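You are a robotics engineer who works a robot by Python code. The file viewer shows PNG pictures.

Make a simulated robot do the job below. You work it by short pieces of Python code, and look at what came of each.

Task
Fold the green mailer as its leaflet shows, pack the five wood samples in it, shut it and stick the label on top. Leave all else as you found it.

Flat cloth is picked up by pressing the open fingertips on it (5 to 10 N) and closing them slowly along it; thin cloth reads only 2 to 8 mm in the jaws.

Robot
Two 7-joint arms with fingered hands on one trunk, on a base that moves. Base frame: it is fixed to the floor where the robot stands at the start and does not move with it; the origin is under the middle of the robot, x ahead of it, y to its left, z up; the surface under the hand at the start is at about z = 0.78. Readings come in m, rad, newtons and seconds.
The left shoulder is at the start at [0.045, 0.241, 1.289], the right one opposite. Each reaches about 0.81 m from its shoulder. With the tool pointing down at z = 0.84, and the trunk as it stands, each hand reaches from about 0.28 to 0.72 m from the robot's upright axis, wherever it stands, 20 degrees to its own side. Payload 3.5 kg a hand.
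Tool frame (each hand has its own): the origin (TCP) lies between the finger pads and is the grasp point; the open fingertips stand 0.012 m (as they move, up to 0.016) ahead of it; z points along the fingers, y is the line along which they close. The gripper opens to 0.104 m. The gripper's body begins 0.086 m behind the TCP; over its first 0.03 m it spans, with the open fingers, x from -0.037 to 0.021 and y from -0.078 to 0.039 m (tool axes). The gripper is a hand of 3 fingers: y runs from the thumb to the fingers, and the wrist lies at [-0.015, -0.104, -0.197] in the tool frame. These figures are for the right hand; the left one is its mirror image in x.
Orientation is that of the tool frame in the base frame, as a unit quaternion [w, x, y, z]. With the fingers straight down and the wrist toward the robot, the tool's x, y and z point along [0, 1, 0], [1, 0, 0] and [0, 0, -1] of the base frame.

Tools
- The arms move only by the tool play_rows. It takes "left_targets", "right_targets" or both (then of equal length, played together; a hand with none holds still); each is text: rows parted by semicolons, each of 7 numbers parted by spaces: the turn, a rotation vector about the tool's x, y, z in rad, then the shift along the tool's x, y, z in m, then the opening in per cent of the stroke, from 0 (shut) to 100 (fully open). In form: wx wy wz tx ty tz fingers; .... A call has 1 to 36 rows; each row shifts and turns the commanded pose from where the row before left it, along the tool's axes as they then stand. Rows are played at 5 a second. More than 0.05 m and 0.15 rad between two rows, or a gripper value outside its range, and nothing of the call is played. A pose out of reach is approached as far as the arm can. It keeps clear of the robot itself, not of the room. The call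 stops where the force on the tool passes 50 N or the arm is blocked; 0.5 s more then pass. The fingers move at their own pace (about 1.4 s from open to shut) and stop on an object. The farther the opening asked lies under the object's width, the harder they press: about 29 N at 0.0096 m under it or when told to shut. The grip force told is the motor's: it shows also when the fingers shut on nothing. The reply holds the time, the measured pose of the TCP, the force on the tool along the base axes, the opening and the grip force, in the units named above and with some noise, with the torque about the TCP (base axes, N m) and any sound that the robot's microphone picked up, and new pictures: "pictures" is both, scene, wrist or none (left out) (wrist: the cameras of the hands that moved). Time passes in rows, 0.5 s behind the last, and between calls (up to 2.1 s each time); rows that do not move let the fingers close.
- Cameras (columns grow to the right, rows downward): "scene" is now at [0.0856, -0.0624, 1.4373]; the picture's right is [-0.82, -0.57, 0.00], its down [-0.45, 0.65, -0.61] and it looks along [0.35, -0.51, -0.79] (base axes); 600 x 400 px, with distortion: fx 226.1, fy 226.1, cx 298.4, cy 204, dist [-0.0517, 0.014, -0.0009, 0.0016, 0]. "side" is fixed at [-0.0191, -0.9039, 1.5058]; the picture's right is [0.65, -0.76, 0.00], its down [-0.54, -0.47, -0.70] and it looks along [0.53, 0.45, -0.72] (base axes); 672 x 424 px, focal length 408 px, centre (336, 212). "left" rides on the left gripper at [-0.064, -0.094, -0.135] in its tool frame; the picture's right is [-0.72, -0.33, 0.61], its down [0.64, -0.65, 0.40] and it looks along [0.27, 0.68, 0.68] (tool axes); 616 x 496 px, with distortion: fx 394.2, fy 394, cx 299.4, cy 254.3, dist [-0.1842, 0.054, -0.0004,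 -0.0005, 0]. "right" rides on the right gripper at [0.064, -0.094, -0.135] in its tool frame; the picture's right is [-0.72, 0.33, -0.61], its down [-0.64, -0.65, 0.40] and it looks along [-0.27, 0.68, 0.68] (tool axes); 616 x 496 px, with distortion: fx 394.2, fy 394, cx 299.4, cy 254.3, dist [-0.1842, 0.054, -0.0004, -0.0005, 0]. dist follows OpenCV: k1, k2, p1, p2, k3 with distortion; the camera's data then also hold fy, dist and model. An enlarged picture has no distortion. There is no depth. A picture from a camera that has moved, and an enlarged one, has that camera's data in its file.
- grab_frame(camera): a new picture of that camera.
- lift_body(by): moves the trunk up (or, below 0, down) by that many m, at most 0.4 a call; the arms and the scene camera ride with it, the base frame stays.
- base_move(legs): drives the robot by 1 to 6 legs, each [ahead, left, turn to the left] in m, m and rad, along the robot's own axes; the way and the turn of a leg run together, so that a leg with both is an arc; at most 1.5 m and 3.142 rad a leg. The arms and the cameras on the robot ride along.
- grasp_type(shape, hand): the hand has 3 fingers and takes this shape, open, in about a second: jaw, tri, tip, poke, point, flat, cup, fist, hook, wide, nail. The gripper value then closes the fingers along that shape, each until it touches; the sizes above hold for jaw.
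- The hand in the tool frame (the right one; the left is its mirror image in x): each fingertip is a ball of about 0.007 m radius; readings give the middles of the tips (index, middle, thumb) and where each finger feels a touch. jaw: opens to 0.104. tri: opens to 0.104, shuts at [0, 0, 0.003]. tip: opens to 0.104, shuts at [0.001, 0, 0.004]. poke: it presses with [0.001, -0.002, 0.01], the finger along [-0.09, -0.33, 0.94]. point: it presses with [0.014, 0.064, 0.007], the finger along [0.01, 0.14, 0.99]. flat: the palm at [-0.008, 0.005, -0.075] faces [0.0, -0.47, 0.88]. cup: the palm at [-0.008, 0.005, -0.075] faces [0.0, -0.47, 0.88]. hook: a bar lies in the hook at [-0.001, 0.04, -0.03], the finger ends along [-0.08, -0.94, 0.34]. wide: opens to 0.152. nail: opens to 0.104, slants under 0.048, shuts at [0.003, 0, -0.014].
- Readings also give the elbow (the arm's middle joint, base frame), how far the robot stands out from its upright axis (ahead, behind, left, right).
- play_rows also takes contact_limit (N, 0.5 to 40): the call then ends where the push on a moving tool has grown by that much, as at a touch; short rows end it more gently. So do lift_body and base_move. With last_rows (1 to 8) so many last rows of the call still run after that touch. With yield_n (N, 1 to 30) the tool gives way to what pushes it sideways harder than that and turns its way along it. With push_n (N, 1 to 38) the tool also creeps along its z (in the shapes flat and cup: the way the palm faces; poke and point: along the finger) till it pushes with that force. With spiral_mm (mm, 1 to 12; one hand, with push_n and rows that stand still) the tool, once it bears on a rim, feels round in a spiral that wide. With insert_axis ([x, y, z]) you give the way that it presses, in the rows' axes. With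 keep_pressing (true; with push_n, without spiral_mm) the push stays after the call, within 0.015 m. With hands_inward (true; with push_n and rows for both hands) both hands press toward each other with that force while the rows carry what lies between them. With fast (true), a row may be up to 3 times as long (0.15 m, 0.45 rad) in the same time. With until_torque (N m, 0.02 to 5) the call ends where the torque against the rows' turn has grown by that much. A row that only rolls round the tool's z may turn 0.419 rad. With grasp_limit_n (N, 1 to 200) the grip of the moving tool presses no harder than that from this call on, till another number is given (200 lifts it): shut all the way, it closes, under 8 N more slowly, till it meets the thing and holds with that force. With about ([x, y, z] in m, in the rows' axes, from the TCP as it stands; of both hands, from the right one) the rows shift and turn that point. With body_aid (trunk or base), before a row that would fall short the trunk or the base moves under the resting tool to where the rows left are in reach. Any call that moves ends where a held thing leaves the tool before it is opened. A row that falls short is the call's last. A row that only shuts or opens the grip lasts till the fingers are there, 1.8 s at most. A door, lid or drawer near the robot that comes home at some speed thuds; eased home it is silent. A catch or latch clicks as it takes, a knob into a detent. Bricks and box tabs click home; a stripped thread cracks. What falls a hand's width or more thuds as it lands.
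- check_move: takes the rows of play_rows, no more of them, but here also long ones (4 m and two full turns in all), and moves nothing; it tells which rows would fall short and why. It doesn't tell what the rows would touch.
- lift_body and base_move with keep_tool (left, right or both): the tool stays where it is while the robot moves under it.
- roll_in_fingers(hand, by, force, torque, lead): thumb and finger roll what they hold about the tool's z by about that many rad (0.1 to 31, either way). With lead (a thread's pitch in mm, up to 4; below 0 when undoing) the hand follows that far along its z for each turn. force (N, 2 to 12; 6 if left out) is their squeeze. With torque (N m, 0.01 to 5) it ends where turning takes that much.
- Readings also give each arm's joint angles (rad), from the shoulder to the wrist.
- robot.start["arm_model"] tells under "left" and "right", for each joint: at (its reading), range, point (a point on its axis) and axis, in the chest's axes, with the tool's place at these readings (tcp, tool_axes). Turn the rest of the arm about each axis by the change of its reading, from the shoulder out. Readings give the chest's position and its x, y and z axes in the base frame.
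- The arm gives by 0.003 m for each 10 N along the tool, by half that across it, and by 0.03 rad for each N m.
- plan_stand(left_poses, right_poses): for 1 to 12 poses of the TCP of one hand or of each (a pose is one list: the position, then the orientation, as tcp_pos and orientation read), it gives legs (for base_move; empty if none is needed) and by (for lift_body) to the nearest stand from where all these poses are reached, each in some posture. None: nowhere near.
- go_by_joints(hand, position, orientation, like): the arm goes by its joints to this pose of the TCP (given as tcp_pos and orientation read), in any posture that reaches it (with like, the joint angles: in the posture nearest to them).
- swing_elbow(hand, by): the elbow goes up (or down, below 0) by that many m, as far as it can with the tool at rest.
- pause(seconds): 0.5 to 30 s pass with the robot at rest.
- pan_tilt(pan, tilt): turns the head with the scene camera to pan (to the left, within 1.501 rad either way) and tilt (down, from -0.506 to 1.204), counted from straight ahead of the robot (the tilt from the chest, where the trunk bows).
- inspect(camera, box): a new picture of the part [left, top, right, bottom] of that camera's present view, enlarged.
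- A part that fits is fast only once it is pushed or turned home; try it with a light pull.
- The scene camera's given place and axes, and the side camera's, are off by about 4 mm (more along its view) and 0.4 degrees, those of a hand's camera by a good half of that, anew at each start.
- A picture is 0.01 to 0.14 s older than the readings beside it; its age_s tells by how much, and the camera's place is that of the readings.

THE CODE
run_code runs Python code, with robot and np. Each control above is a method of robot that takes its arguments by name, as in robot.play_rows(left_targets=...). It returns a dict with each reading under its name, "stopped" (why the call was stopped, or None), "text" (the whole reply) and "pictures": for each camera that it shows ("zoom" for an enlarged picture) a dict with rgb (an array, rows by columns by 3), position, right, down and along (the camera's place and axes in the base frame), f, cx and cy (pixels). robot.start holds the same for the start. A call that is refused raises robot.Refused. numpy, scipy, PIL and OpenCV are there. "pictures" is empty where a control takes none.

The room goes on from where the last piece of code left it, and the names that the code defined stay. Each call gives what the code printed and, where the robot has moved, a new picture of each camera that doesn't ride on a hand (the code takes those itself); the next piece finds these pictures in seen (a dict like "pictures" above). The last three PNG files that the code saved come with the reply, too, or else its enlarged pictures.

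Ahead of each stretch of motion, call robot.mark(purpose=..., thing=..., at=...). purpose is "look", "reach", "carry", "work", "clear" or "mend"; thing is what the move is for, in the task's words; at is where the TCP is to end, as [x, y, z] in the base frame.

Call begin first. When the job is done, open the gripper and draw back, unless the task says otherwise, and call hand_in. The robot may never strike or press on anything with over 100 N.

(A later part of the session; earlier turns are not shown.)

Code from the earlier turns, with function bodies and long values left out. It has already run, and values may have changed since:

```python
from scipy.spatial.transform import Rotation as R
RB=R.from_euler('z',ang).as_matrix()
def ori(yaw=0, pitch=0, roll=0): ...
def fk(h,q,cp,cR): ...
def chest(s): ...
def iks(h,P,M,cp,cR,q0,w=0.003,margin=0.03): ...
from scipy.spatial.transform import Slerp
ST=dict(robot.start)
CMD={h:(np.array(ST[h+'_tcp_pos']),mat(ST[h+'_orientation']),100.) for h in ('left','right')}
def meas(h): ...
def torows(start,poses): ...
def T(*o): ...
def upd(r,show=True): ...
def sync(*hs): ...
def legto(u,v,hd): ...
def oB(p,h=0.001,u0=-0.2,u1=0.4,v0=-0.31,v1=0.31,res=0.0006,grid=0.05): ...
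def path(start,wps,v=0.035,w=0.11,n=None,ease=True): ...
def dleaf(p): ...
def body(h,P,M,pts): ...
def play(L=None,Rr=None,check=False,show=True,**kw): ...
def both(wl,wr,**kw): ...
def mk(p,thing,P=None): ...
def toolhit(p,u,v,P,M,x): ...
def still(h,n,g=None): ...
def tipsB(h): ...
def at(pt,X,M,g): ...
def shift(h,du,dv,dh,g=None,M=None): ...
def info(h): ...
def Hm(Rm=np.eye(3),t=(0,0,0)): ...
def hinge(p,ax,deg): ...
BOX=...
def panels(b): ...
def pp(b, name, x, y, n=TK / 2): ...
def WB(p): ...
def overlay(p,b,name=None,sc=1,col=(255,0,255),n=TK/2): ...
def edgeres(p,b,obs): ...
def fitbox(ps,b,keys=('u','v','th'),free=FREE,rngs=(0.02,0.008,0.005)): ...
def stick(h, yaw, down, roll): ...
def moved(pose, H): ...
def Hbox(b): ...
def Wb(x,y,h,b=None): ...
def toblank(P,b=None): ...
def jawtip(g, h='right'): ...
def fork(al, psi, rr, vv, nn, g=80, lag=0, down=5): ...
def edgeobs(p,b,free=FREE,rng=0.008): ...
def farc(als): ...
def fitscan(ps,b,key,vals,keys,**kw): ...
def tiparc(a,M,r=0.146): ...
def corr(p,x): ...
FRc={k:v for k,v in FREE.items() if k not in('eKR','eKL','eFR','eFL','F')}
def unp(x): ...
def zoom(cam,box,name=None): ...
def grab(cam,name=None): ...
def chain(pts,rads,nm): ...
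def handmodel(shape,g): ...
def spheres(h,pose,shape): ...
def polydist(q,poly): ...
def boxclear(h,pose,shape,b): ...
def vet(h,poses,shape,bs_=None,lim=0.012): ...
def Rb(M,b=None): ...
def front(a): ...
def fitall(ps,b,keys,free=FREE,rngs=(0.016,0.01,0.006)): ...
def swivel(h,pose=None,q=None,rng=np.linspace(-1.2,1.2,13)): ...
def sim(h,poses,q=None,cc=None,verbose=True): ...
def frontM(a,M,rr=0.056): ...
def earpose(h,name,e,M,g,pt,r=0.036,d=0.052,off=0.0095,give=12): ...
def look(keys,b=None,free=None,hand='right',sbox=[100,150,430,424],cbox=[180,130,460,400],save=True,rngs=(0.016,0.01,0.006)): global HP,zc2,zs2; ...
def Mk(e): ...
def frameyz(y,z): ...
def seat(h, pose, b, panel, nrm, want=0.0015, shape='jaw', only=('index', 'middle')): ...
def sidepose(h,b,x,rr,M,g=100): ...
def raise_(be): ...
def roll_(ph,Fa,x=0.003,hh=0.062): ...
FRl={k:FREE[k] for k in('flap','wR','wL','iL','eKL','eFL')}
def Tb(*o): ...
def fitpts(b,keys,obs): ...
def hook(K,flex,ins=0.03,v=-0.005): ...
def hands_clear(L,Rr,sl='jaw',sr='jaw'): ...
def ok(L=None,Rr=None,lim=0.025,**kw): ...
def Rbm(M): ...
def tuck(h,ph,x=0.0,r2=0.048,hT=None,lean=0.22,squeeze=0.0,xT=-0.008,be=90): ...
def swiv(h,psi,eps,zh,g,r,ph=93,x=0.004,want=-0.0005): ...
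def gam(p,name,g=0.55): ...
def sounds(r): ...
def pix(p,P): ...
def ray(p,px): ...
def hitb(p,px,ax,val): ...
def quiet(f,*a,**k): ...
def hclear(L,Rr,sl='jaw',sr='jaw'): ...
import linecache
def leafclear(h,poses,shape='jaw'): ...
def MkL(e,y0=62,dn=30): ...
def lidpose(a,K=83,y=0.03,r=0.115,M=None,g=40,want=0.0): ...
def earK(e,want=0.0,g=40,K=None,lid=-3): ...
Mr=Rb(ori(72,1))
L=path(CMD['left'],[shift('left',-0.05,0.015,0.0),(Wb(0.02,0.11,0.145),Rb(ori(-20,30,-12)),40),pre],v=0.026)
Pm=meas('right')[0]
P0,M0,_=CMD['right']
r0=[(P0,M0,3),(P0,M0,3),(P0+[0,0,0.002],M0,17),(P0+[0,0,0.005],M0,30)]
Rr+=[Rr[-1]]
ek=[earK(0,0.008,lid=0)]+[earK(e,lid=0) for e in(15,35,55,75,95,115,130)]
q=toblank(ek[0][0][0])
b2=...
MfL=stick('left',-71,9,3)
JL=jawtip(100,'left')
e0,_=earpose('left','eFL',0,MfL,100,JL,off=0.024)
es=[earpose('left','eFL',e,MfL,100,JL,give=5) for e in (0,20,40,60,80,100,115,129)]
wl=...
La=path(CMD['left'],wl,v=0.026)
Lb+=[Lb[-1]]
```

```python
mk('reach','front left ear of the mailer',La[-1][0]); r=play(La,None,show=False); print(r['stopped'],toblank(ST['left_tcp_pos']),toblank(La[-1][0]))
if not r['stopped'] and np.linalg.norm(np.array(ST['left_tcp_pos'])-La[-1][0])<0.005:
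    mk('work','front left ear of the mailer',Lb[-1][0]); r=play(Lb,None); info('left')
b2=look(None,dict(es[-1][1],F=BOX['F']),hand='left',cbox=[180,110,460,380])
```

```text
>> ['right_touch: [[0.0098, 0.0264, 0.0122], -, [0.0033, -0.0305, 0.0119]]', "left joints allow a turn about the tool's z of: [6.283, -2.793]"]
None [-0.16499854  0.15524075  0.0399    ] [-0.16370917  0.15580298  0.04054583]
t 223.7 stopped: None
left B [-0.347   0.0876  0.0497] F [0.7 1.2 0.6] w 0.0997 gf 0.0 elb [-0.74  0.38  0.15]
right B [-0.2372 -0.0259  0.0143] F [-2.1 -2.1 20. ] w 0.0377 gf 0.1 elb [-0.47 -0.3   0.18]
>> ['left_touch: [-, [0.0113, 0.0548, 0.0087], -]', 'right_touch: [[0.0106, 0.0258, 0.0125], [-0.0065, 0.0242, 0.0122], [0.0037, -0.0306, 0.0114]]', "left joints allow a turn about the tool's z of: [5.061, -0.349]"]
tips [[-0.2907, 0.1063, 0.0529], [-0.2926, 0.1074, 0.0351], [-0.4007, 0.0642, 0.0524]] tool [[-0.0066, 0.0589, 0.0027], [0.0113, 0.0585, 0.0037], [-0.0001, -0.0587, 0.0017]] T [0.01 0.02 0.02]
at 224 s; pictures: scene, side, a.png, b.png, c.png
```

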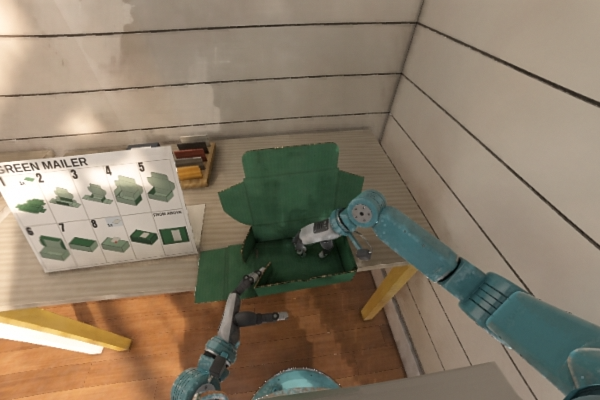

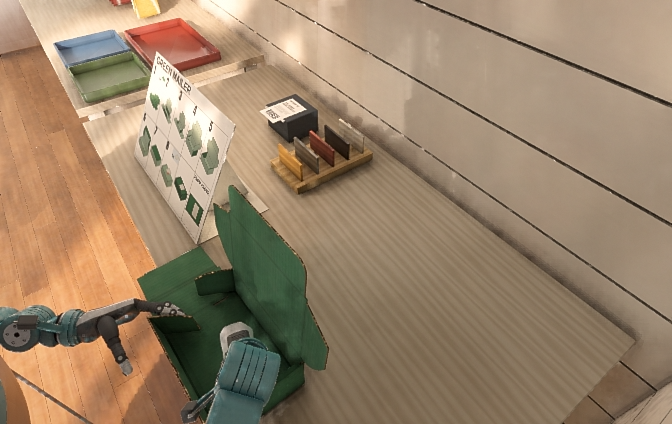

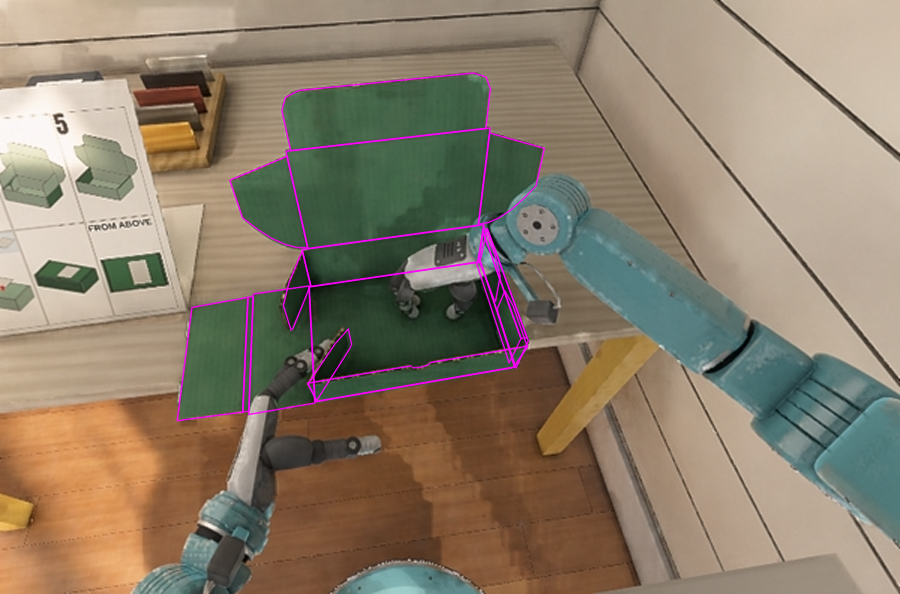

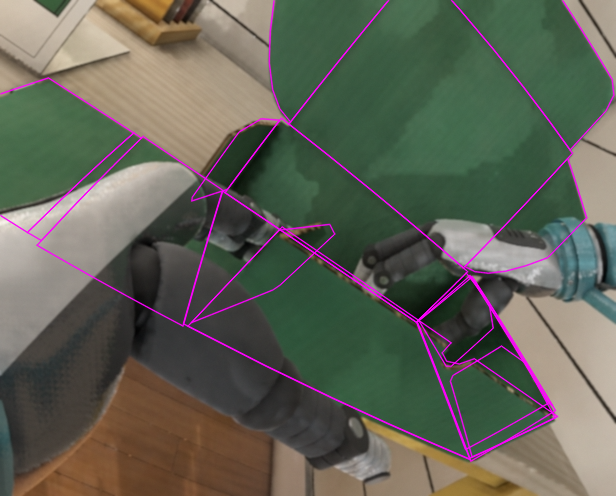

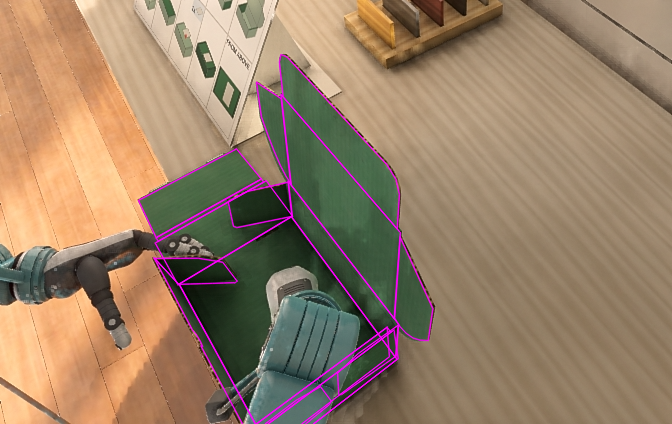

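```python
BOX.update(eFL=68,eKL=70)
def raiseL(be):
    b=dict(BOX,sL=be,eFL=max(68,min(90,be)),eKL=max(70,min(90,be)))
    M=Rb(stick('left',-np.interp(be,[0,45,90],[60,66,77]),np.interp(be,[0,45,90],[-5,3,20]),np.interp(be,[0,45,90],[0,-6,-25])))
    return sidepose('left',b,np.interp(be,[0,25,90],[-0.055,-0.053,-0.018]),0.05,M,g=np.interp(be,[45,90],[100,92])),b
def rollL(ph):
    b=dict(BOX,sL=90.5,pL=min(ph,90),iL=max(0,ph-90),eFL=90,eKL=90); xs=[0,30,60,85]
    M=Rb(stick('left',-np.interp(ph,xs,[77,77,73,60]),np.interp(ph,xs,[20,35,51,63]),np.interp(ph,xs,[-25,-42,-66,-100])))
    g=np.interp(ph,xs,[92,80,64,56]); H=panels(b)['iL'][0]; nrm=-H[:3,2]
    return seat('left',at(jawtip(g,'left'),WB(pp(b,'iL',np.interp(ph,xs,[-0.018,-0.006,0,0]),0.199+0.054,-0.02)),M,g),b,'iL',nrm,want=0),b
rs=[raiseL(be) for be in (0,12,25,40,55,70,80,90)]
ro=[rollL(ph) for ph in (15,30,45,60,73,85)]
tk=[tuck('left',ph,xT=np.interp(ph,[98,175],[-0.008,-0.002])) for ph in (98,112,126,140,154,166)]
prev=None
for p,b in rs+ro+tk:
    print(b['sL'],b['pL']+b['iL'],toblank(p[0]).round(3),round(p[2]),'' if prev is None else round(R.from_matrix(prev[1].T@p[1]).magnitude(),2),{k:v for k,v in boxclear('left',p,'jaw',b).items() if v[0]<0.012}); prev=p
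s0=rs[0][0]; s0=(s0[0]+[0,0,-0.007],s0[1],100); spre=(s0[0]+RB@[-0.042,0,0],s0[1],100)
wl=[earpose('left','eFL',e,MfL,100,JL,give=2,off=0.012)[0] for e in(95,65)]+[at(JL,Wb(-0.098,0.225,0.025),Rb(stick('left',-63,1,0)),100),spre,s0]
La=path(CMD['left'],wl,v=0.024); vet('left',La[4:],'jaw')
Lb=path(s0,[p for p,_ in rs],v=0.015); Lc=path(Lb[-1],[p for p,_ in ro+tk[:1]],v=0.011,w=0.1)
print(len(La),len(Lb),len(Lc)); ok(La+Lb); sim('left',La+Lb+Lc+path(tk[0][0],[p for p,_ in tk[1:]])); print(leafclear('left',La+Lb+Lc)); hands_clear(Lc+[p for p,_ in tk],[CMD['right']])
for p,b in ro+tk: vet('right',[CMD['right']],'jaw',b,0.03) if b['pL']+b['iL'] in(85,98,112,126) else None
```

```text
0 0.0 [-0.108  0.223 -0.015] 100  {'iL': (0.0015, 'index')}
12 0.0 [-0.108  0.225  0.01 ] 100 0.05 {'iL': (0.0015, 'indextip')}
25 0.0 [-0.107  0.221  0.037] 100 0.06 {'iL': (0.0015, 'indextip')}
40 0.0 [-0.1    0.209  0.066] 100 0.07 {'iL': (0.0015, 'indextip')}
55 0.0 [-0.092  0.191  0.088] 98 0.13 {'iL': (0.0015, 'indextip')}
70 0.0 [-0.083  0.169  0.102] 96 0.17 {'iL': (0.0015, 'indextip')}
80 0.0 [-0.077  0.153  0.107] 94 0.11 {'iL': (0.0015, 'indextip')}
90 0.0 [-0.07   0.135  0.109] 92 0.12 {'iL': (0.0015, 'indextip')}
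90.5 15 [-0.059  0.123  0.11 ] 86 0.2 {'F': (0.0107, 'thumbtip'), 'eFL': (0.0117, 'thumbtip'), 'iL': (-0.0, 'indextip')}
90.5 30 [-0.047  0.115  0.106] 80 0.2 {'F': (-0.0057, 'thumbtip'), 'eFL': (-0.0049, 'thumbtip'), 'sL': (-0.0022, 'thumbtip'), 'pL': (0.0018, 'thumbtip'), 'iL': (0.0, 'indextip')}
90.5 45 [-0.037  0.108  0.099] 72 0.24 {'F': (0.0081, 'thumbtip'), 'eFL': (-0.0054, 'thumbtip'), 'sL': (-0.0073, 'thumbtip'), 'pL': (-0.0022, 'thumbtip'), 'iL': (0.0, 'indextip')}
90.5 60 [-0.027  0.103  0.092] 64 0.23 {'eFL': (-0.0047, 'thumbtip'), 'sL': (-0.0066, 'thumbtip'), 'pL': (-0.0011, 'thumb'), 'iL': (0.0, 'indextip')}
90.5 73 [-0.02   0.101  0.084] 60 0.25 {'eFL': (-0.0013, 'thumbtip'), 'sL': (-0.0033, 'thumbtip'), 'pL': (0.004, 'thumb'), 'iL': (-0.0, 'indextip')}
90.5 85 [-0.014  0.1    0.078] 56 0.22 {'eFL': (0.0013, 'thumbtip'), 'sL': (-0.0007, 'thumbtip'), 'pL': (0.0055, 'thumb'), 'iL': (0.0, 'indextip')}
90 98 [-0.007  0.099  0.072] 51 0.24 {'eFL': (0.0018, 'thumbtip'), 'sL': (-0.0007, 'thumbtip'), 'pL': (0.0038, 'thumb'), 'iL': (-0.0, 'indextip')}
90 112 [-0.007  0.099  0.064] 49 0.11 {'eFL': (0.0018, 'thumbtip'), 'sL': (-0.0007, 'thumbtip'), 'pL': (0.0035, 'thumb'), 'iL': (-0.0001, 'indextip')}
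90 126 [-0.006  0.101  0.056] 44 0.11 {'eFL': (0.0018, 'thumbtip'), 'eKL': (0.0113, 'thumbtip'), 'sL': (-0.0007, 'thumbtip'), 'pL': (0.002, 'thumb'), 'iL': (-0.0003, 'indextip')}
90 140 [-0.006  0.104  0.049] 37 0.1 {'eFL': (0.0018, 'thumbtip'), 'eKL': (0.0099, 'thumbtip'), 'sL': (-0.0007, 'thumbtip'), 'pL': (0.0014, 'thumb'), 'iL': (-0.0005, 'indextip')}
90 154 [-0.005  0.108  0.042] 28 0.08 {'eFL': (0.0018, 'thumbtip'), 'eKL': (0.0086, 'thumbtip'), 'sL': (-0.0007, 'thumbtip'), 'pL': (0.0005, 'thumb'), 'iL': (-0.0005, 'indextip')}
90 166 [-0.004  0.113  0.037] 20 0.05 {'eFL': (0.0018, 'thumb'), 'eKL': (0.0075, 'thumbtip'), 'sL': (-0.0007, 'thumbtip'), 'pL': (0.0018, 'thumb'), 'iL': (-0.0002, 'indextip')}
 vet left {'iL': (0.0085, 'index', 9)}
14 17 21
left sim err 0.000 leaf (0.173, 'palm', 3) wall (0.578, 'tcp', 0) table (0.134, 'wrist', 30) jlim (0.39, 4, 27) elbow [-0.67  0.49  0.19] q [-0.2   0.74 -0.54  2.13  0.65  0.11  0.77]
31 rows: every row is in reach 
left sim err 0.000 leaf (0.165, 'wrist', 48) wall (0.564, 'palm', 57) table (0.127, 'wrist', 37) jlim (0.37, 4, 33) elbow [-0.37  0.45  0.34] q [ 1.45  0.61 -1.86  1.92  0.98 -0.72 -0.  ]
(0.124, 'middle', 17)
 hands (0.053, 'index', 'index', 23)
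 vet right {'base': (-0.0071, 'thumbtip', 0), 'sR': (0.028, 'cuff', 0), 'pR': (0.026, 'cuff', 0), 'iR': (0.026, 'cuff', 0), 'table': (-0.0051, 'thumbtip', 0)}
 vet right {'base': (-0.0071, 'thumbtip', 0), 'sR': (0.028, 'cuff', 0), 'pR': (0.026, 'cuff', 0), 'iR': (0.026, 'cuff', 0), 'table': (-0.0051, 'thumbtip', 0)}
 vet right {'base': (-0.0071, 'thumbtip', 0), 'sR': (0.028, 'cuff', 0), 'pR': (0.026, 'cuff', 0), 'iR': (0.026, 'cuff', 0), 'table': (-0.0051, 'thumbtip', 0)}
 vet right {'base': (-0.0071, 'thumbtip', 0), 'sR': (0.028, 'cuff', 0), 'pR': (0.026, 'cuff', 0), 'iR': (0.026, 'cuff', 0), 'table': (-0.0051, 'thumbtip', 0)}
at 224 s; pictures: scene, side
```

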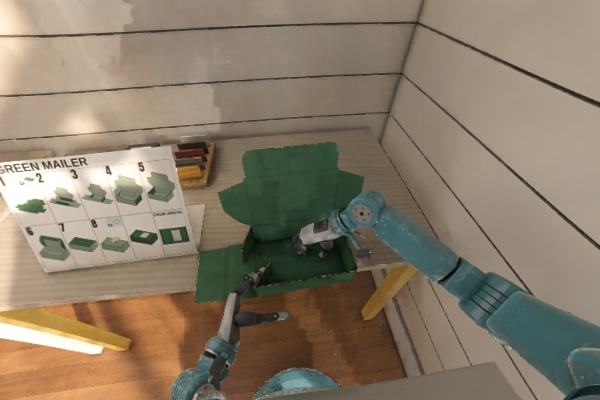

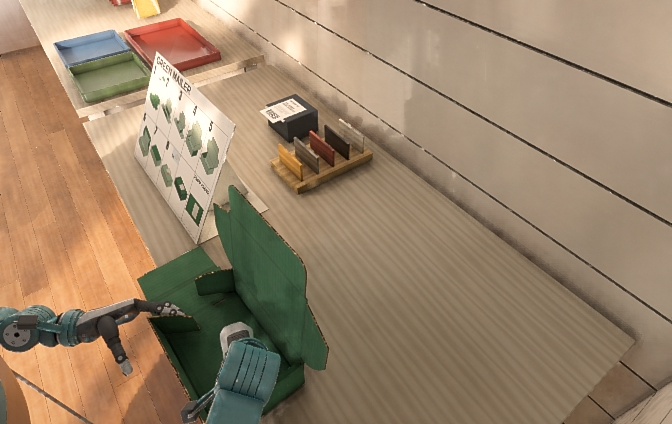

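```python
def rollL(ph):
    b=dict(BOX,sL=90.5,pL=min(ph,90),iL=max(0,ph-90),eFL=90,eKL=90); b0=dict(b,u=0,v=0,th=0); xs=[15,30,45,60,73,85]
    I=lambda a:np.interp(ph,xs,a)
    f=pp(b0,'iL',I([-0.012,-0.004,0,0,0,0]),0.199+0.054,-0.0095)
    t=np.array([I([-0.108,-0.079,-0.055,-0.035,-0.022,-0.013]),I([0.152,0.146,0.140,0.136,0.1335,0.132]),I([0.082,0.076,0.070,0.065,0.062,0.061])])
    g=np.clip((np.linalg.norm(f-t)-0.015)/0.104*100,0,100); dn=np.radians(I([27,35,43,51,58,65]))
    M=Rb(frameyz(f-t,[0.2,-np.cos(dn),-np.sin(dn)])); nrm=-panels(b)['iL'][0][:3,2]
    return seat('left',at(jawtip(g,'left'),Wb(*f),M,g),b,'iL',nrm,want=0),b
ro=[rollL(ph) for ph in (15,30,45,60,73,85)]
prev=rs[-1][0]
for p,b in ro+tk[:1]:
    print(b['sL'],b['pL']+b['iL'],toblank(p[0]).round(3),round(p[2]),round(R.from_matrix(prev[1].T@p[1]).magnitude(),2),{k:v for k,v in boxclear('left',p,'jaw',b).items() if v[0]<0.008}); prev=p
if ok(La):
    mk('reach','left side of the mailer',La[-1][0]); r=play(La,None); info('left')
    b2=look(('u','v','th','K','lid','F'),free=FRc|{'F':[2,7]},hand='left',cbox=[180,110,460,380])
```

```text
90.5 15 [-0.061  0.137  0.111] 95 0.39 {'iL': (0.0, 'indextip')}
90.5 30 [-0.043  0.126  0.106] 83 0.23 {'iL': (-0.0, 'indextip')}
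90.5 45 [-0.03   0.116  0.099] 72 0.23 {'sL': (0.0076, 'thumbtip'), 'iL': (0.0, 'indextip')}
90.5 60 [-0.02   0.108  0.091] 64 0.25 {'eFL': (0.0056, 'thumbtip'), 'sL': (0.0036, 'thumbtip'), 'iL': (0.0, 'indextip')}
90.5 73 [-0.014  0.104  0.085] 58 0.19 {'eFL': (0.0034, 'thumbtip'), 'sL': (0.0014, 'thumbtip'), 'pL': (0.0072, 'thumb'), 'iL': (-0.0, 'indextip')}
90.5 85 [-0.009  0.101  0.079] 54 0.18 {'eFL': (0.0022, 'thumbtip'), 'sL': (0.0003, 'thumbtip'), 'pL': (0.0061, 'thumb'), 'iL': (-0.0, 'indextip')}
90 98 [-0.007  0.099  0.072] 51 0.17 {'eFL': (0.0018, 'thumbtip'), 'sL': (-0.0007, 'thumbtip'), 'pL': (0.0038, 'thumb'), 'iL': (-0.0, 'indextip')}
left sim err 0.000 leaf (0.173, 'palm', 3) wall (0.578, 'tcp', 0) table (0.138, 'wrist', 1) jlim (0.52, 4, 3) elbow [-0.7   0.45  0.16] q [-0.25  0.57 -0.7   1.43  0.66  0.92  1.3 ]
14 rows: every row is in reach 
t 227.0 stopped: None
left B [-0.3679  0.2287 -0.0237] F [ 0.  -0.5 -0.7] w 0.1029 gf 0.1 elb [-0.69  0.45  0.16]
right B [-0.2391 -0.0254  0.0149] F [-2.1 -1.  21.6] w 0.0363 gf 0.0 elb [-0.47 -0.3   0.18]
>> ['right_touch: [-, -, [0.0039, -0.0295, 0.0119]]', "left joints allow a turn about the tool's z of: [1.222, -1.396]"]
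tips [[-0.3171, 0.2586, -0.0167], [-0.3169, 0.2567, -0.0341], [-0.4165, 0.1958, -0.0237]] tool [[-0.0066, 0.0589, 0.0027], [0.0109, 0.058, 0.0028], [-0.0001, -0.0587, 0.0017]] T [-0.01  0.01  0.03]
{'u': -0.2498, 'v': 0.0109, 'th': 2.5954, 'K': 82.3416, 'lid': 0.988, 'F': 85.2739} n 176 rms mm 0.54
at 227 s; pictures: scene, side, a.png, b.png, c.png
```

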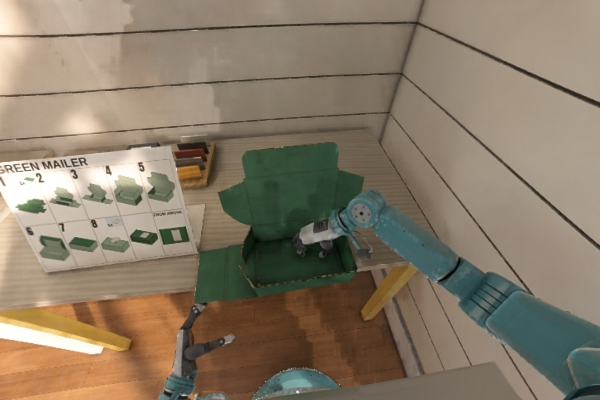

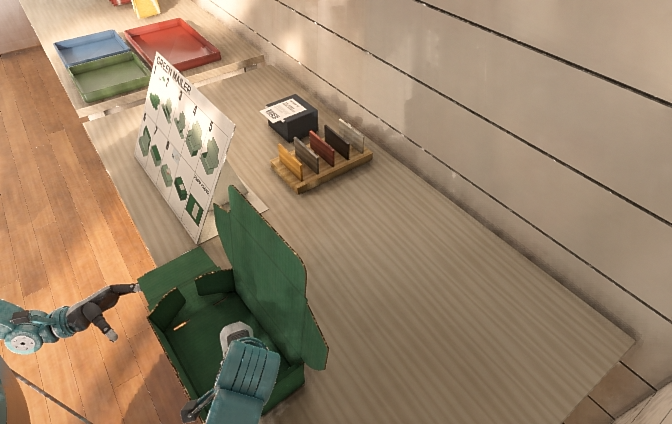

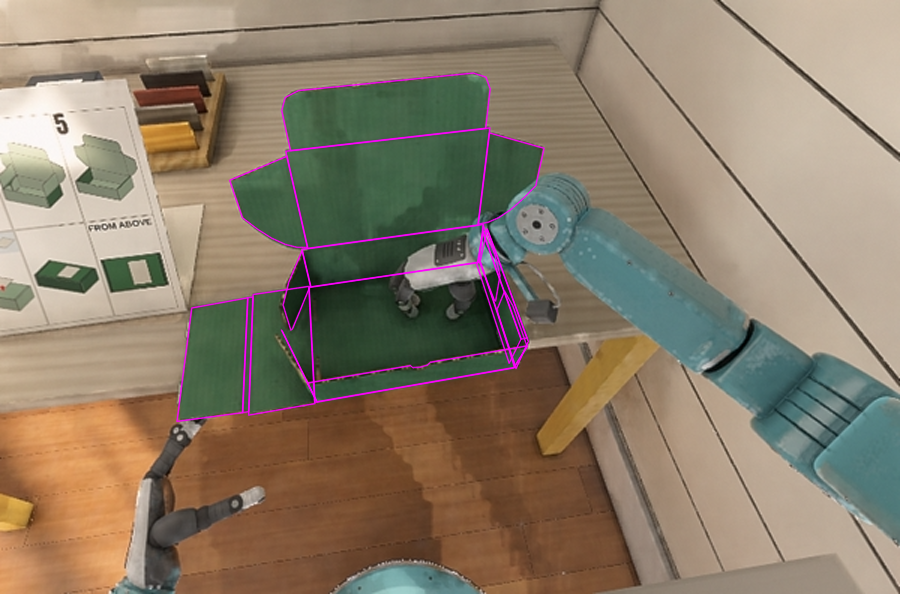

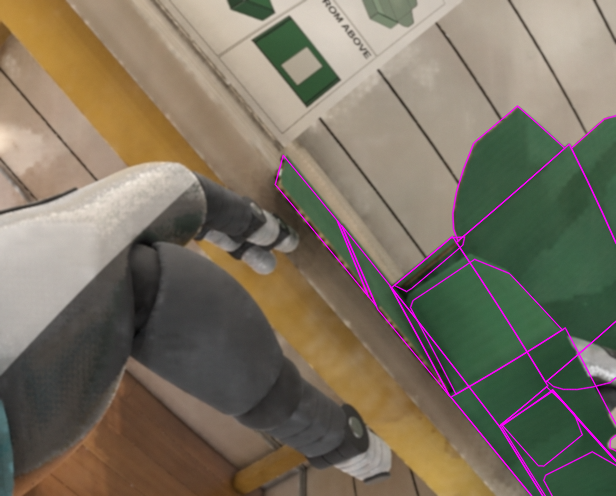

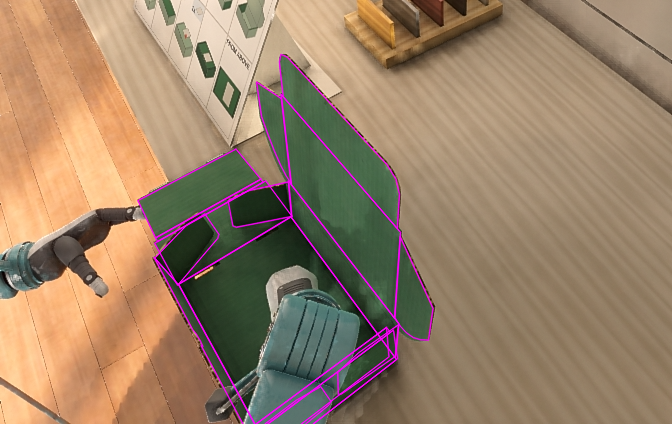

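```python
BOX.update({k:float(b2[k]) for k in('u','v','th','K','F','lid')})
def mix(A,Bm,t): return Slerp([0,1],R.from_matrix([A,Bm]))(t).as_matrix()
rs=[raiseL(be) for be in (0,12,25,40,55,70,80,90)]; ro=[rollL(ph) for ph in (15,30,45,60,73,85)]
for j,t in((6,0.33),(7,0.66)):
    b=rs[j][1]; rs[j]=(sidepose('left',b,np.interp(b['sL'],[25,90],[-0.053,-0.018]),0.05,mix(rs[5][0][1],ro[0][0][1],t),g=97),b)
Lb=path(CMD['left'],[p for p,_ in rs+ro],v=0.015,w=0.1); Lb+=[Lb[-1]]
vet('left',[p for p,_ in rs+ro],'jaw',[b for _,b in rs+ro],0.006)
if ok(Lb):
    mk('work','left side wall of the mailer',Lb[-1][0]); r=play(Lb,None); info('left')
    b2=look(None,ro[-1][1],hand='right',cbox=[200,170,380,330])
```

```text
vet left {'iL': (0.0, 'indextip', 8), 'eFL': (0.0022, 'thumbtip', 13), 'sL': (0.0003, 'thumbtip', 13)}
left sim err 0.000 leaf (0.154, 'wrist', 31) wall (0.599, 'palm', 34) table (0.128, 'wrist', 27) jlim (0.38, 4, 16) elbow [-0.41  0.51  0.34] q [ 1.39  0.85 -1.92  1.98  0.39 -0.05  0.63]
36 rows: every row is in reach 
t 234.4 stopped: None
left B [-0.2645  0.1139  0.0786] F [ 0.  -0.2  0.2] w 0.0591 gf 0.1 elb [-0.41  0.51  0.34]
right B [-0.2388 -0.0257  0.0145] F [-1.1 -1.6 21.1] w 0.0375 gf 0.0 elb [-0.47 -0.3   0.18]
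>> ['right_touch: [-, [-0.007, 0.0239, 0.0117], [0.0036, -0.0285, 0.0117]]', "left joints allow a turn about the tool's z of: [4.712, -2.443]"]
tips [[-0.2619, 0.0805, 0.09], [-0.245, 0.0838, 0.0912], [-0.2713, 0.1446, 0.0596]] tool [[-0.0059, 0.0347, 0.0036], [0.0112, 0.036, 0.0048], [0.0004, -0.0366, 0.0034]] T [0.03 0.02 0.  ]
at 234 s; pictures: scene, side, a.png, b.png, c.png
```

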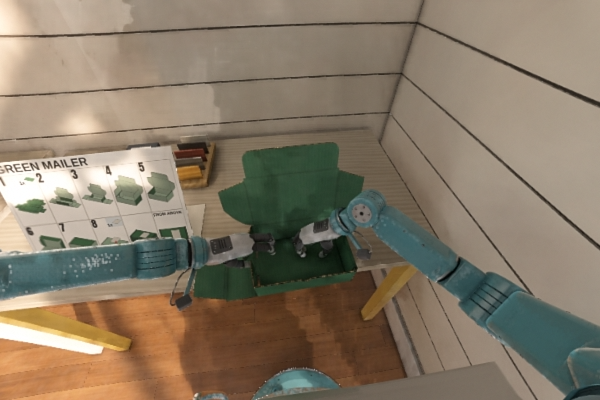

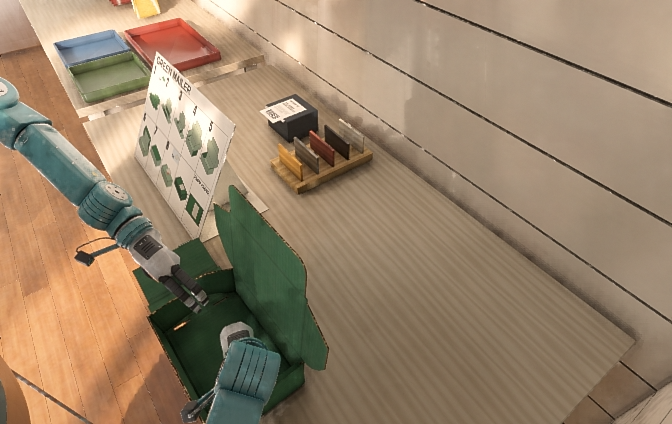

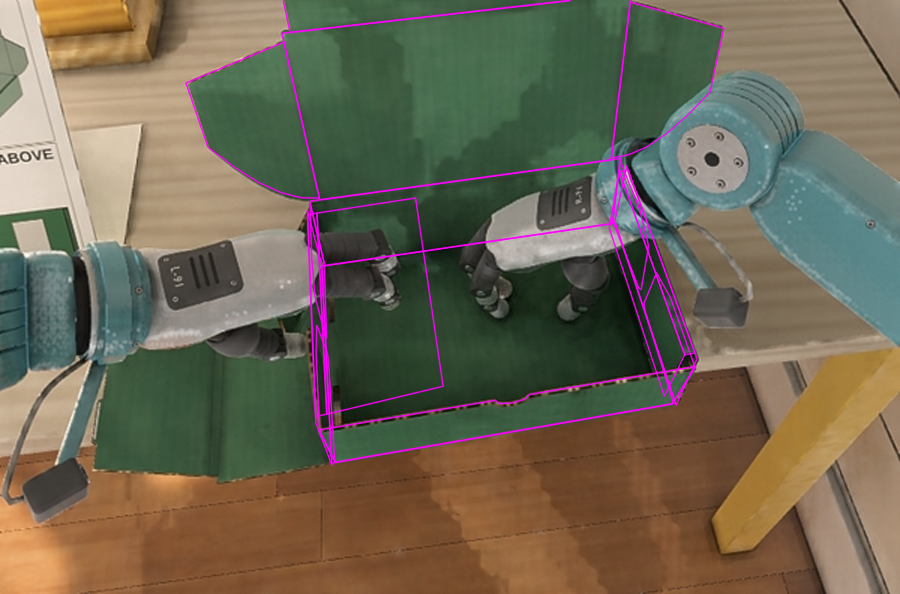

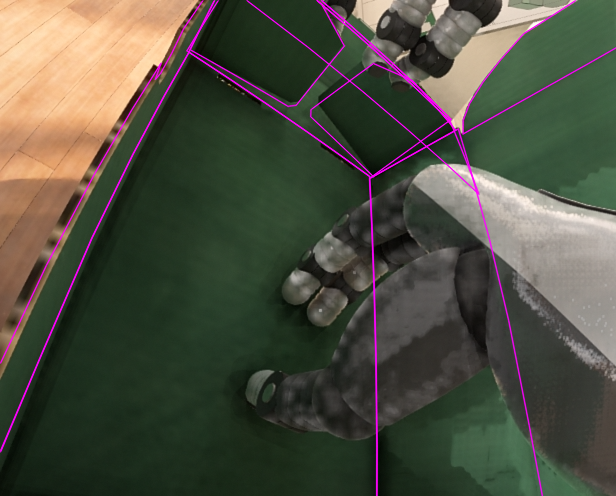

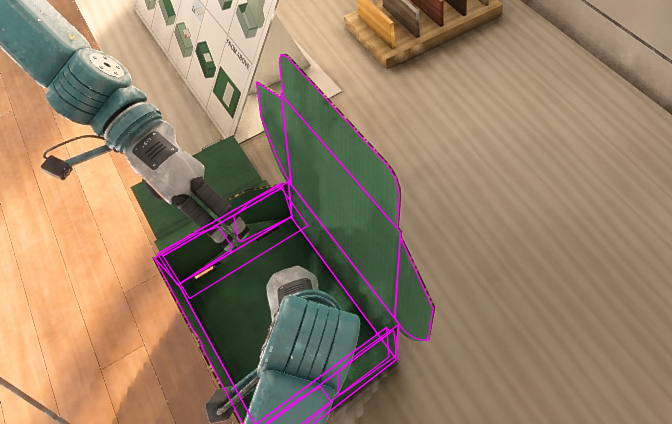

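```python
zc3=zoom('scene',[180,215,300,315]); zs3=zoom('side',[110,210,260,340]); L6=grab('left')
gam(zc3,'a.png',0.7); gam(zs3,'b.png',0.7); gam(L6,'c.png',0.7)
print(r['text'][-600:]); print(ST['left_joint angles'])
qq=np.array([-0.25,0.57,-0.7,1.43,0.66,0.92,1.3]); cp,cR=chest(ST)
for i,(P,M,g) in enumerate(Lb[:24]):
    qq,e,pts=iks('left',P,M,cp,cR,qq); print(i,toblank(P+M@jawtip(g,'left')).round(3),qq.round(2))
```

```text
[-0.0103, 0.025, 0.0041], [0.0002, -0.0263, 0.0026]]
right_touch: [-, [-0.007, 0.0239, 0.0117], [0.0036, -0.0285, 0.0117]]
right_joint angles: [0.606, 0.483, -0.719, 1.717, 1.04, -1.211, -0.621]
right_elbow: [-0.1804, -0.7927, 0.9635]
left joints allow a turn about the tool's z of: [4.712, -2.443]
trunk travel left (down, up): [-0.294, 0.46]
robot x, y, heading: [-0.3028, -0.3887, -0.228]
stands out: [0.493, 0.24, 0.523, 0.439]
chest position: [-0.2581, -0.4002, 1.1993]
chest axes: [[0.965, -0.227, -0.1313], [0.2289, 0.9734, -0.0002], [0.1278, -0.0299, 0.9913]]
head pan, tilt: [-0.122, 0.852]
[1.379, 0.866, -1.915, 1.981, 0.365, -0.045, 0.637]
0 [-0.055  0.249 -0.022] [-0.25  0.57 -0.7   1.44  0.67  0.91  1.3 ]
1 [-0.055  0.249 -0.015] [-0.27  0.59 -0.69  1.49  0.67  0.89  1.28]
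2 [-0.054  0.25  -0.002] [-0.3   0.62 -0.66  1.56  0.69  0.85  1.25]
3 [-0.054  0.25   0.011] [-0.33  0.65 -0.64  1.63  0.7   0.81  1.21]
4 [-0.054  0.248  0.024] [-0.36  0.68 -0.62  1.7   0.71  0.76  1.18]
5 [-0.053  0.245  0.037] [-0.38  0.7  -0.59  1.77  0.73  0.72  1.14]
6 [-0.051  0.241  0.049] [-0.4   0.72 -0.57  1.83  0.74  0.67  1.1 ]
7 [-0.048  0.235  0.061] [-0.41  0.73 -0.54  1.89  0.76  0.61  1.06]
8 [-0.044  0.228  0.073] [-0.42  0.73 -0.52  1.94  0.77  0.56  1.02]
9 [-0.041  0.219  0.084] [-0.42  0.74 -0.49  1.99  0.76  0.5   0.97]
10 [-0.037  0.209  0.095] [-0.42  0.73 -0.47  2.03  0.76  0.43  0.93]
11 [-0.033  0.196  0.105] [-0.4   0.73 -0.47  2.07  0.75  0.36  0.88]
12 [-0.029  0.183  0.113] [-0.37  0.73 -0.46  2.1   0.73  0.29  0.84]
13 [-0.027  0.173  0.117] [-0.33  0.76 -0.48  2.11  0.71  0.25  0.83]
14 [-0.025  0.165  0.121] [-0.27  0.81 -0.51  2.12  0.69  0.22  0.84]
15 [-0.023  0.157  0.123] [-0.21  0.85 -0.55  2.13  0.67  0.18  0.84]
16 [-0.021  0.147  0.125] [-0.13  0.89 -0.6   2.13  0.65  0.15  0.85]
17 [-0.018  0.138  0.127] [-0.04  0.93 -0.67  2.13  0.63  0.12  0.87]
18 [-0.016  0.131  0.129] [ 0.07  0.98 -0.75  2.13  0.62  0.09  0.88]
19 [-0.014  0.124  0.131] [ 0.2   1.02 -0.85  2.14  0.6   0.07  0.9 ]
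20 [-0.012  0.117  0.132] [ 0.33  1.04 -0.95  2.13  0.59  0.04  0.91]
21 [-0.009  0.112  0.132] [ 0.38  1.03 -0.98  2.13  0.55  0.01  0.88]
22 [-0.005  0.106  0.13 ] [ 0.43  1.02 -1.01  2.12  0.52 -0.02  0.85]
23 [-0.003  0.101  0.128] [ 0.48  1.01 -1.05  2.11  0.49 -0.04  0.82]
at 234 s; pictures: a.png, b.png, c.png
```

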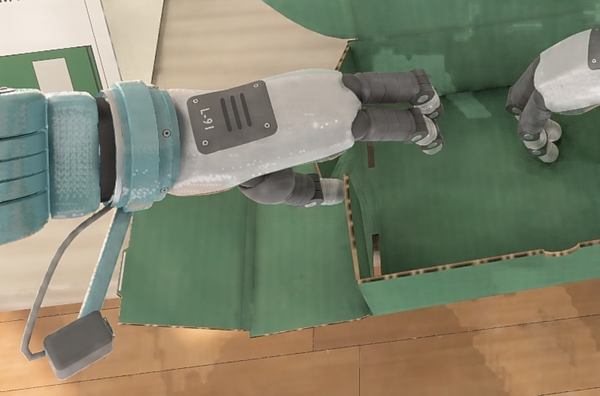

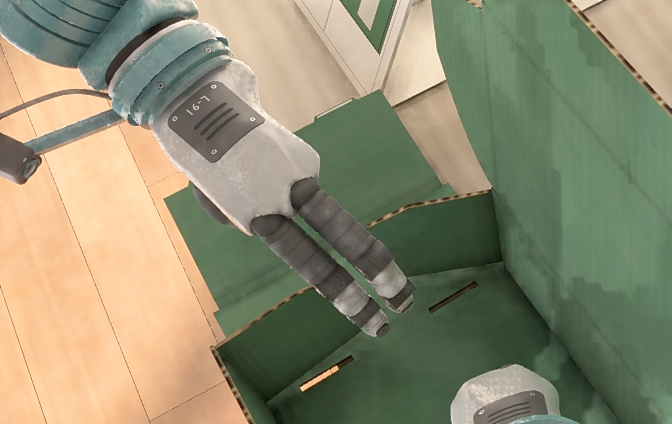

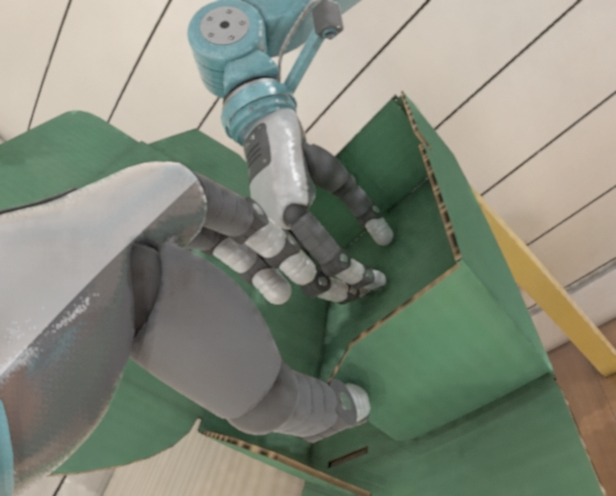

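```python
b3=fitpts(dict(BOX,sL=20,pL=0,iL=0),('sL','pL'),[(zc3,('iL',-0.0735,0.2795,0.001),(117,323)),(zc3,('sL',-0.0805,0.199,0.001),(250,337)),(zs3,('iL',0.0735,0.2795,0.001),(381,91)),(zs3,('iL',-0.0735,0.2795,0.001),(163,197)),(zs3,('sL',-0.0805,0.199,0.001),(213,314)),(zs3,('sL',0.0805,0.199,0.001),(450,183))])
b3['eFL']=85
print(Tb((zc3,117,323),(zs3,163,197)),Tb((zc3,250,337),(zs3,213,314)))
overlay(zc3,b3,'a.png'); overlay(zs3,b3,'b.png')
print(boxclear('left',CMD['left'],'jaw',b3))
```

```text
{'sL': 0.1775, 'pL': 32.0954} 3.1
Traceback (most recent call last):
  File "code125", line 3, in <module>
    print(Tb((zc3,117,323),(zs3,163,197)),Tb((zc3,250,337),(zs3,213,314)))
          ~~^^^^^^^^^^^^^^^^^^^^^^^^^^^^^
  File "code85", line 3, in Tb
    X,e=tri(*o); return toblank(X).round(4),np.round(e,1)
        ~~~^^^^
  File "code4", line 28, in tri
    d=ray(p,u,v); M=np.eye(3)-np.outer(d,d); A+=M; b+=M@p['position']
TypeError: ray() takes 2 positional arguments but 3 were given
at 234 s; pictures: none, as the robot has not moved
```

```python
src=''.join(linecache.cache['code4'][2]); import re
m=re.search(r'^def ray\(.*?(?=^def )',src,re.S|re.M); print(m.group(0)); exec(m.group(0))
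def ray2(p,px):
    d=p['along']+p['right']*(px[0]-p['cx'])/p['f']+p['down']*(px[1]-p['cy'])/p.get('fy',p['f']); return np.array(p['position']),d/np.linalg.norm(d)
def hitb(p,px,ax,val):
    o,d=ray2(p,px); a=toblank(o); e=toblank(o+d)-a; t=(val-a[ax])/e[ax]; return (a+t*e)
print(Tb((zc3,117,323),(zs3,163,197)),Tb((zc3,250,337),(zs3,213,314)))
BOX.update(sL=0,pL=32,iL=0,eFL=68,eKL=70)
def earangle(h,p,name,b):
    for e in range(150,40,-2):
        if boxclear(h,p,'jaw',dict(b,**{name:e}))[name][0]<0: return e+2
    return 40
def maxbeta(h,p,b):
    for be in range(20,95,3):
        c=boxclear(h,p,'jaw',dict(b,sL=be))
        k=min(('sL','pL','iL'),key=lambda k:c[k][0])
        if c[k][0]<(0.001 if k=='sL' else 0.008): return be,k,c[k]
for yaw,pit,rol,g,c in[(0,3,0,35,0.107),(8,6,0,35,0.108),(8,6,6,35,0.11),(15,8,0,30,0.108),(15,8,6,30,0.112),(15,14,6,30,0.112)]:
    M=Rb(ori(yaw,pit,rol)); p=(Wb(-0.002,c,0.016),M,g)
    print(yaw,pit,rol,g,c,'ears',earangle('right',p,'eFL',BOX),earangle('right',p,'eKL',BOX),maxbeta('right',p,dict(BOX,pL=25)),'thumb',toblank(p[0]+M@[0,-0.008-0.052*g/100,0.003]).round(3))
    sim('right',path(CMD['right'],[(Wb(0,0.17,0.1),M,g),p]))
z=zoom('scene',[305,225,375,295]); gam(z,'a.png')
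```

```text
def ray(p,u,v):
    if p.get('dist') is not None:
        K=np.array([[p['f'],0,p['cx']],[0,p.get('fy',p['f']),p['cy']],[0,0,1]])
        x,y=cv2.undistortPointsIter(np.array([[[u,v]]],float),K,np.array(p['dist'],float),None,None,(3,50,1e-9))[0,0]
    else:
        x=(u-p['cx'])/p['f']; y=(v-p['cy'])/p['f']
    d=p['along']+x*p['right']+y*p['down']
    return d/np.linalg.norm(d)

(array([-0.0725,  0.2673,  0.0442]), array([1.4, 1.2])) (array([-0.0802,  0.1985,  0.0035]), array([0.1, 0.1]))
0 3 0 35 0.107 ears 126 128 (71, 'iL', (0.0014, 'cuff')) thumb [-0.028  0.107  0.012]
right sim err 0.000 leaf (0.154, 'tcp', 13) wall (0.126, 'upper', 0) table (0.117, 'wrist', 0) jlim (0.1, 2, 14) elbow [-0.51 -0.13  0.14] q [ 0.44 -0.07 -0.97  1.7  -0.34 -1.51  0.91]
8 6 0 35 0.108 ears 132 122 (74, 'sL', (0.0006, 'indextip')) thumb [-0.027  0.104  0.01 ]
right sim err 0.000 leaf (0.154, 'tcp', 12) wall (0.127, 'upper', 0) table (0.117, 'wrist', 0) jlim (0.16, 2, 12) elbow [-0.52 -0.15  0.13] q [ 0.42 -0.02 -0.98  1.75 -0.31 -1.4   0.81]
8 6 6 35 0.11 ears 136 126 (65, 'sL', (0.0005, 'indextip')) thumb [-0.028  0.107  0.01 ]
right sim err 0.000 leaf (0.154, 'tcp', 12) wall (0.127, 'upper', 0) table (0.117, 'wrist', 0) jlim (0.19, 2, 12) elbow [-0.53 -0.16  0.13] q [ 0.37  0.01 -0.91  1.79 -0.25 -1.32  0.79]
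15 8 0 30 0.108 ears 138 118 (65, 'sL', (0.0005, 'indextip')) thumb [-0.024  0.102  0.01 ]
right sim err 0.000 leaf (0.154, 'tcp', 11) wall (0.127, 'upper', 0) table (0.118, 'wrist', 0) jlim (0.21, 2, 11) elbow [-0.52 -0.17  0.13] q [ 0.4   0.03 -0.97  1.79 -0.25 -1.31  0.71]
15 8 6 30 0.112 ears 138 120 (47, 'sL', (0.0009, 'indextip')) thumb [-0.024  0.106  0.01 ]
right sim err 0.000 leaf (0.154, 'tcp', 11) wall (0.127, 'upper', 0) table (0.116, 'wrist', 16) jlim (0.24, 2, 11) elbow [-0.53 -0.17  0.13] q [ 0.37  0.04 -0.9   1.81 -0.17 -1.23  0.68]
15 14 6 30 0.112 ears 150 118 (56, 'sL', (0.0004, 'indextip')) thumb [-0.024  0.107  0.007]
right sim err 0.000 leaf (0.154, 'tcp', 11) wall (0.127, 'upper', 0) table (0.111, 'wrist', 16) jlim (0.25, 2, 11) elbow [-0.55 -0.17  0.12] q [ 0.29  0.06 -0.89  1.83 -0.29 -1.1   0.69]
at 234 s; pictures: a.png
```

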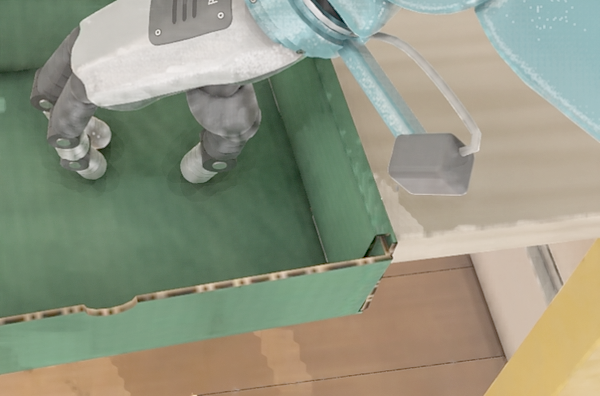

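```python
Mh_=Rb(stick('left',-66,38,4)); gl=90; tmid=np.array([0.011,0.007+0.052*gl/100,0.004])
M0=CMD['left'][1]
pp_=at(tmid,Wb(-0.008,0.243,0.055),Mh_,gl); pr_=at(tmid,Wb(-0.008,0.249,0.0045),Mh_,gl)
L=path(CMD['left'],[(Wb(-0.015,0.135,0.108),mix(M0,Mh_,0.2),60),(Wb(-0.035,0.185,0.11),mix(M0,Mh_,0.6),75),pp_],v=0.028,w=0.12)
L+=path(pp_,[pr_],v=0.012); L+=[L[-1]]
vet('left',L[1:-5],'jaw',dict(BOX,eFL=75)); vet('left',[pr_],'jaw',dict(BOX,pL=0)); print(leafclear('left',L)); print(ok(L))
Me=Rb(ori(8,4,0)); ge=30
P0,M0r,_=CMD['right']
e_out=(Wb(0.003,0.172,0.05),Me,ge); e_in=(Wb(0.003,0.1105,0.024),Me,ge); e_dn=(Wb(0.003,0.110,0.0075),Me,ge)
Ra=path(CMD['right'],[(Wb(0.003,-0.03,0.05),Rb(ori(66,2,0)),35),(Wb(0.003,0.06,0.105),Rb(ori(35,4,0)),32),(Wb(0.003,0.15,0.10),Rb(ori(12,4,0)),ge),e_out],v=0.03,w=0.12)
Rb_=path(e_out,[(Wb(0.003,0.145,0.034),Me,ge),e_in],v=0.014)+path(e_in,[e_dn],v=0.007); Rb_+=[Rb_[-1]]
vet('right',Ra[2:],'jaw',dict(BOX,pL=0)); hands_clear([pr_],Ra+Rb_); print(len(Ra),len(Rb_)); print(ok(None,Ra+Rb_))
print('ears',earangle('right',(Wb(0.003,0.11,0.015),Me,ge),'eFL',BOX),earangle('right',(Wb(0.003,0.11,0.015),Me,ge),'eKL',BOX),maxbeta('right',(Wb(0.003,0.11,0.015),Me,ge),dict(BOX,pL=25)))
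```

```text
vet left {'eFL': (-0.0078, 'thumbtip', 0), 'iL': (-0.0046, 'middletip', 22)}
 vet left {'iL': (-0.0047, 'middletip', 0), 'table': (-0.0027, 'middletip', 0)}
(0.08, 'middle', 27)
left sim err 0.000 leaf (0.127, 'palm', 27) wall (0.601, 'tcp', 0) table (0.133, 'wrist', 27) jlim (0.13, 4, 16) elbow [-0.71  0.48  0.19] q [-0.34  0.67 -0.37  2.2  -0.18 -0.54  1.82]
29 rows: every row is in reach 
True
 vet right {'eFL': (0.0061, 'thumbtip', 10), 'eKL': (0.0066, 'middletip', 10)}
 hands (0.018, 'cam', 'cam', 14)
15 13
right sim err 0.000 leaf (0.135, 'tcp', 14) wall (0.119, 'upper', 1) table (0.115, 'wrist', 26) jlim (0.19, 2, 13) elbow [-0.51 -0.15  0.14] q [ 0.46 -0.01 -1.    1.7  -0.25 -1.4   0.84]
28 rows: every row is in reach 
True
ears 124 124 (59, 'sL', (0.0009, 'indextip'))
at 234 s; pictures: scene, side
```

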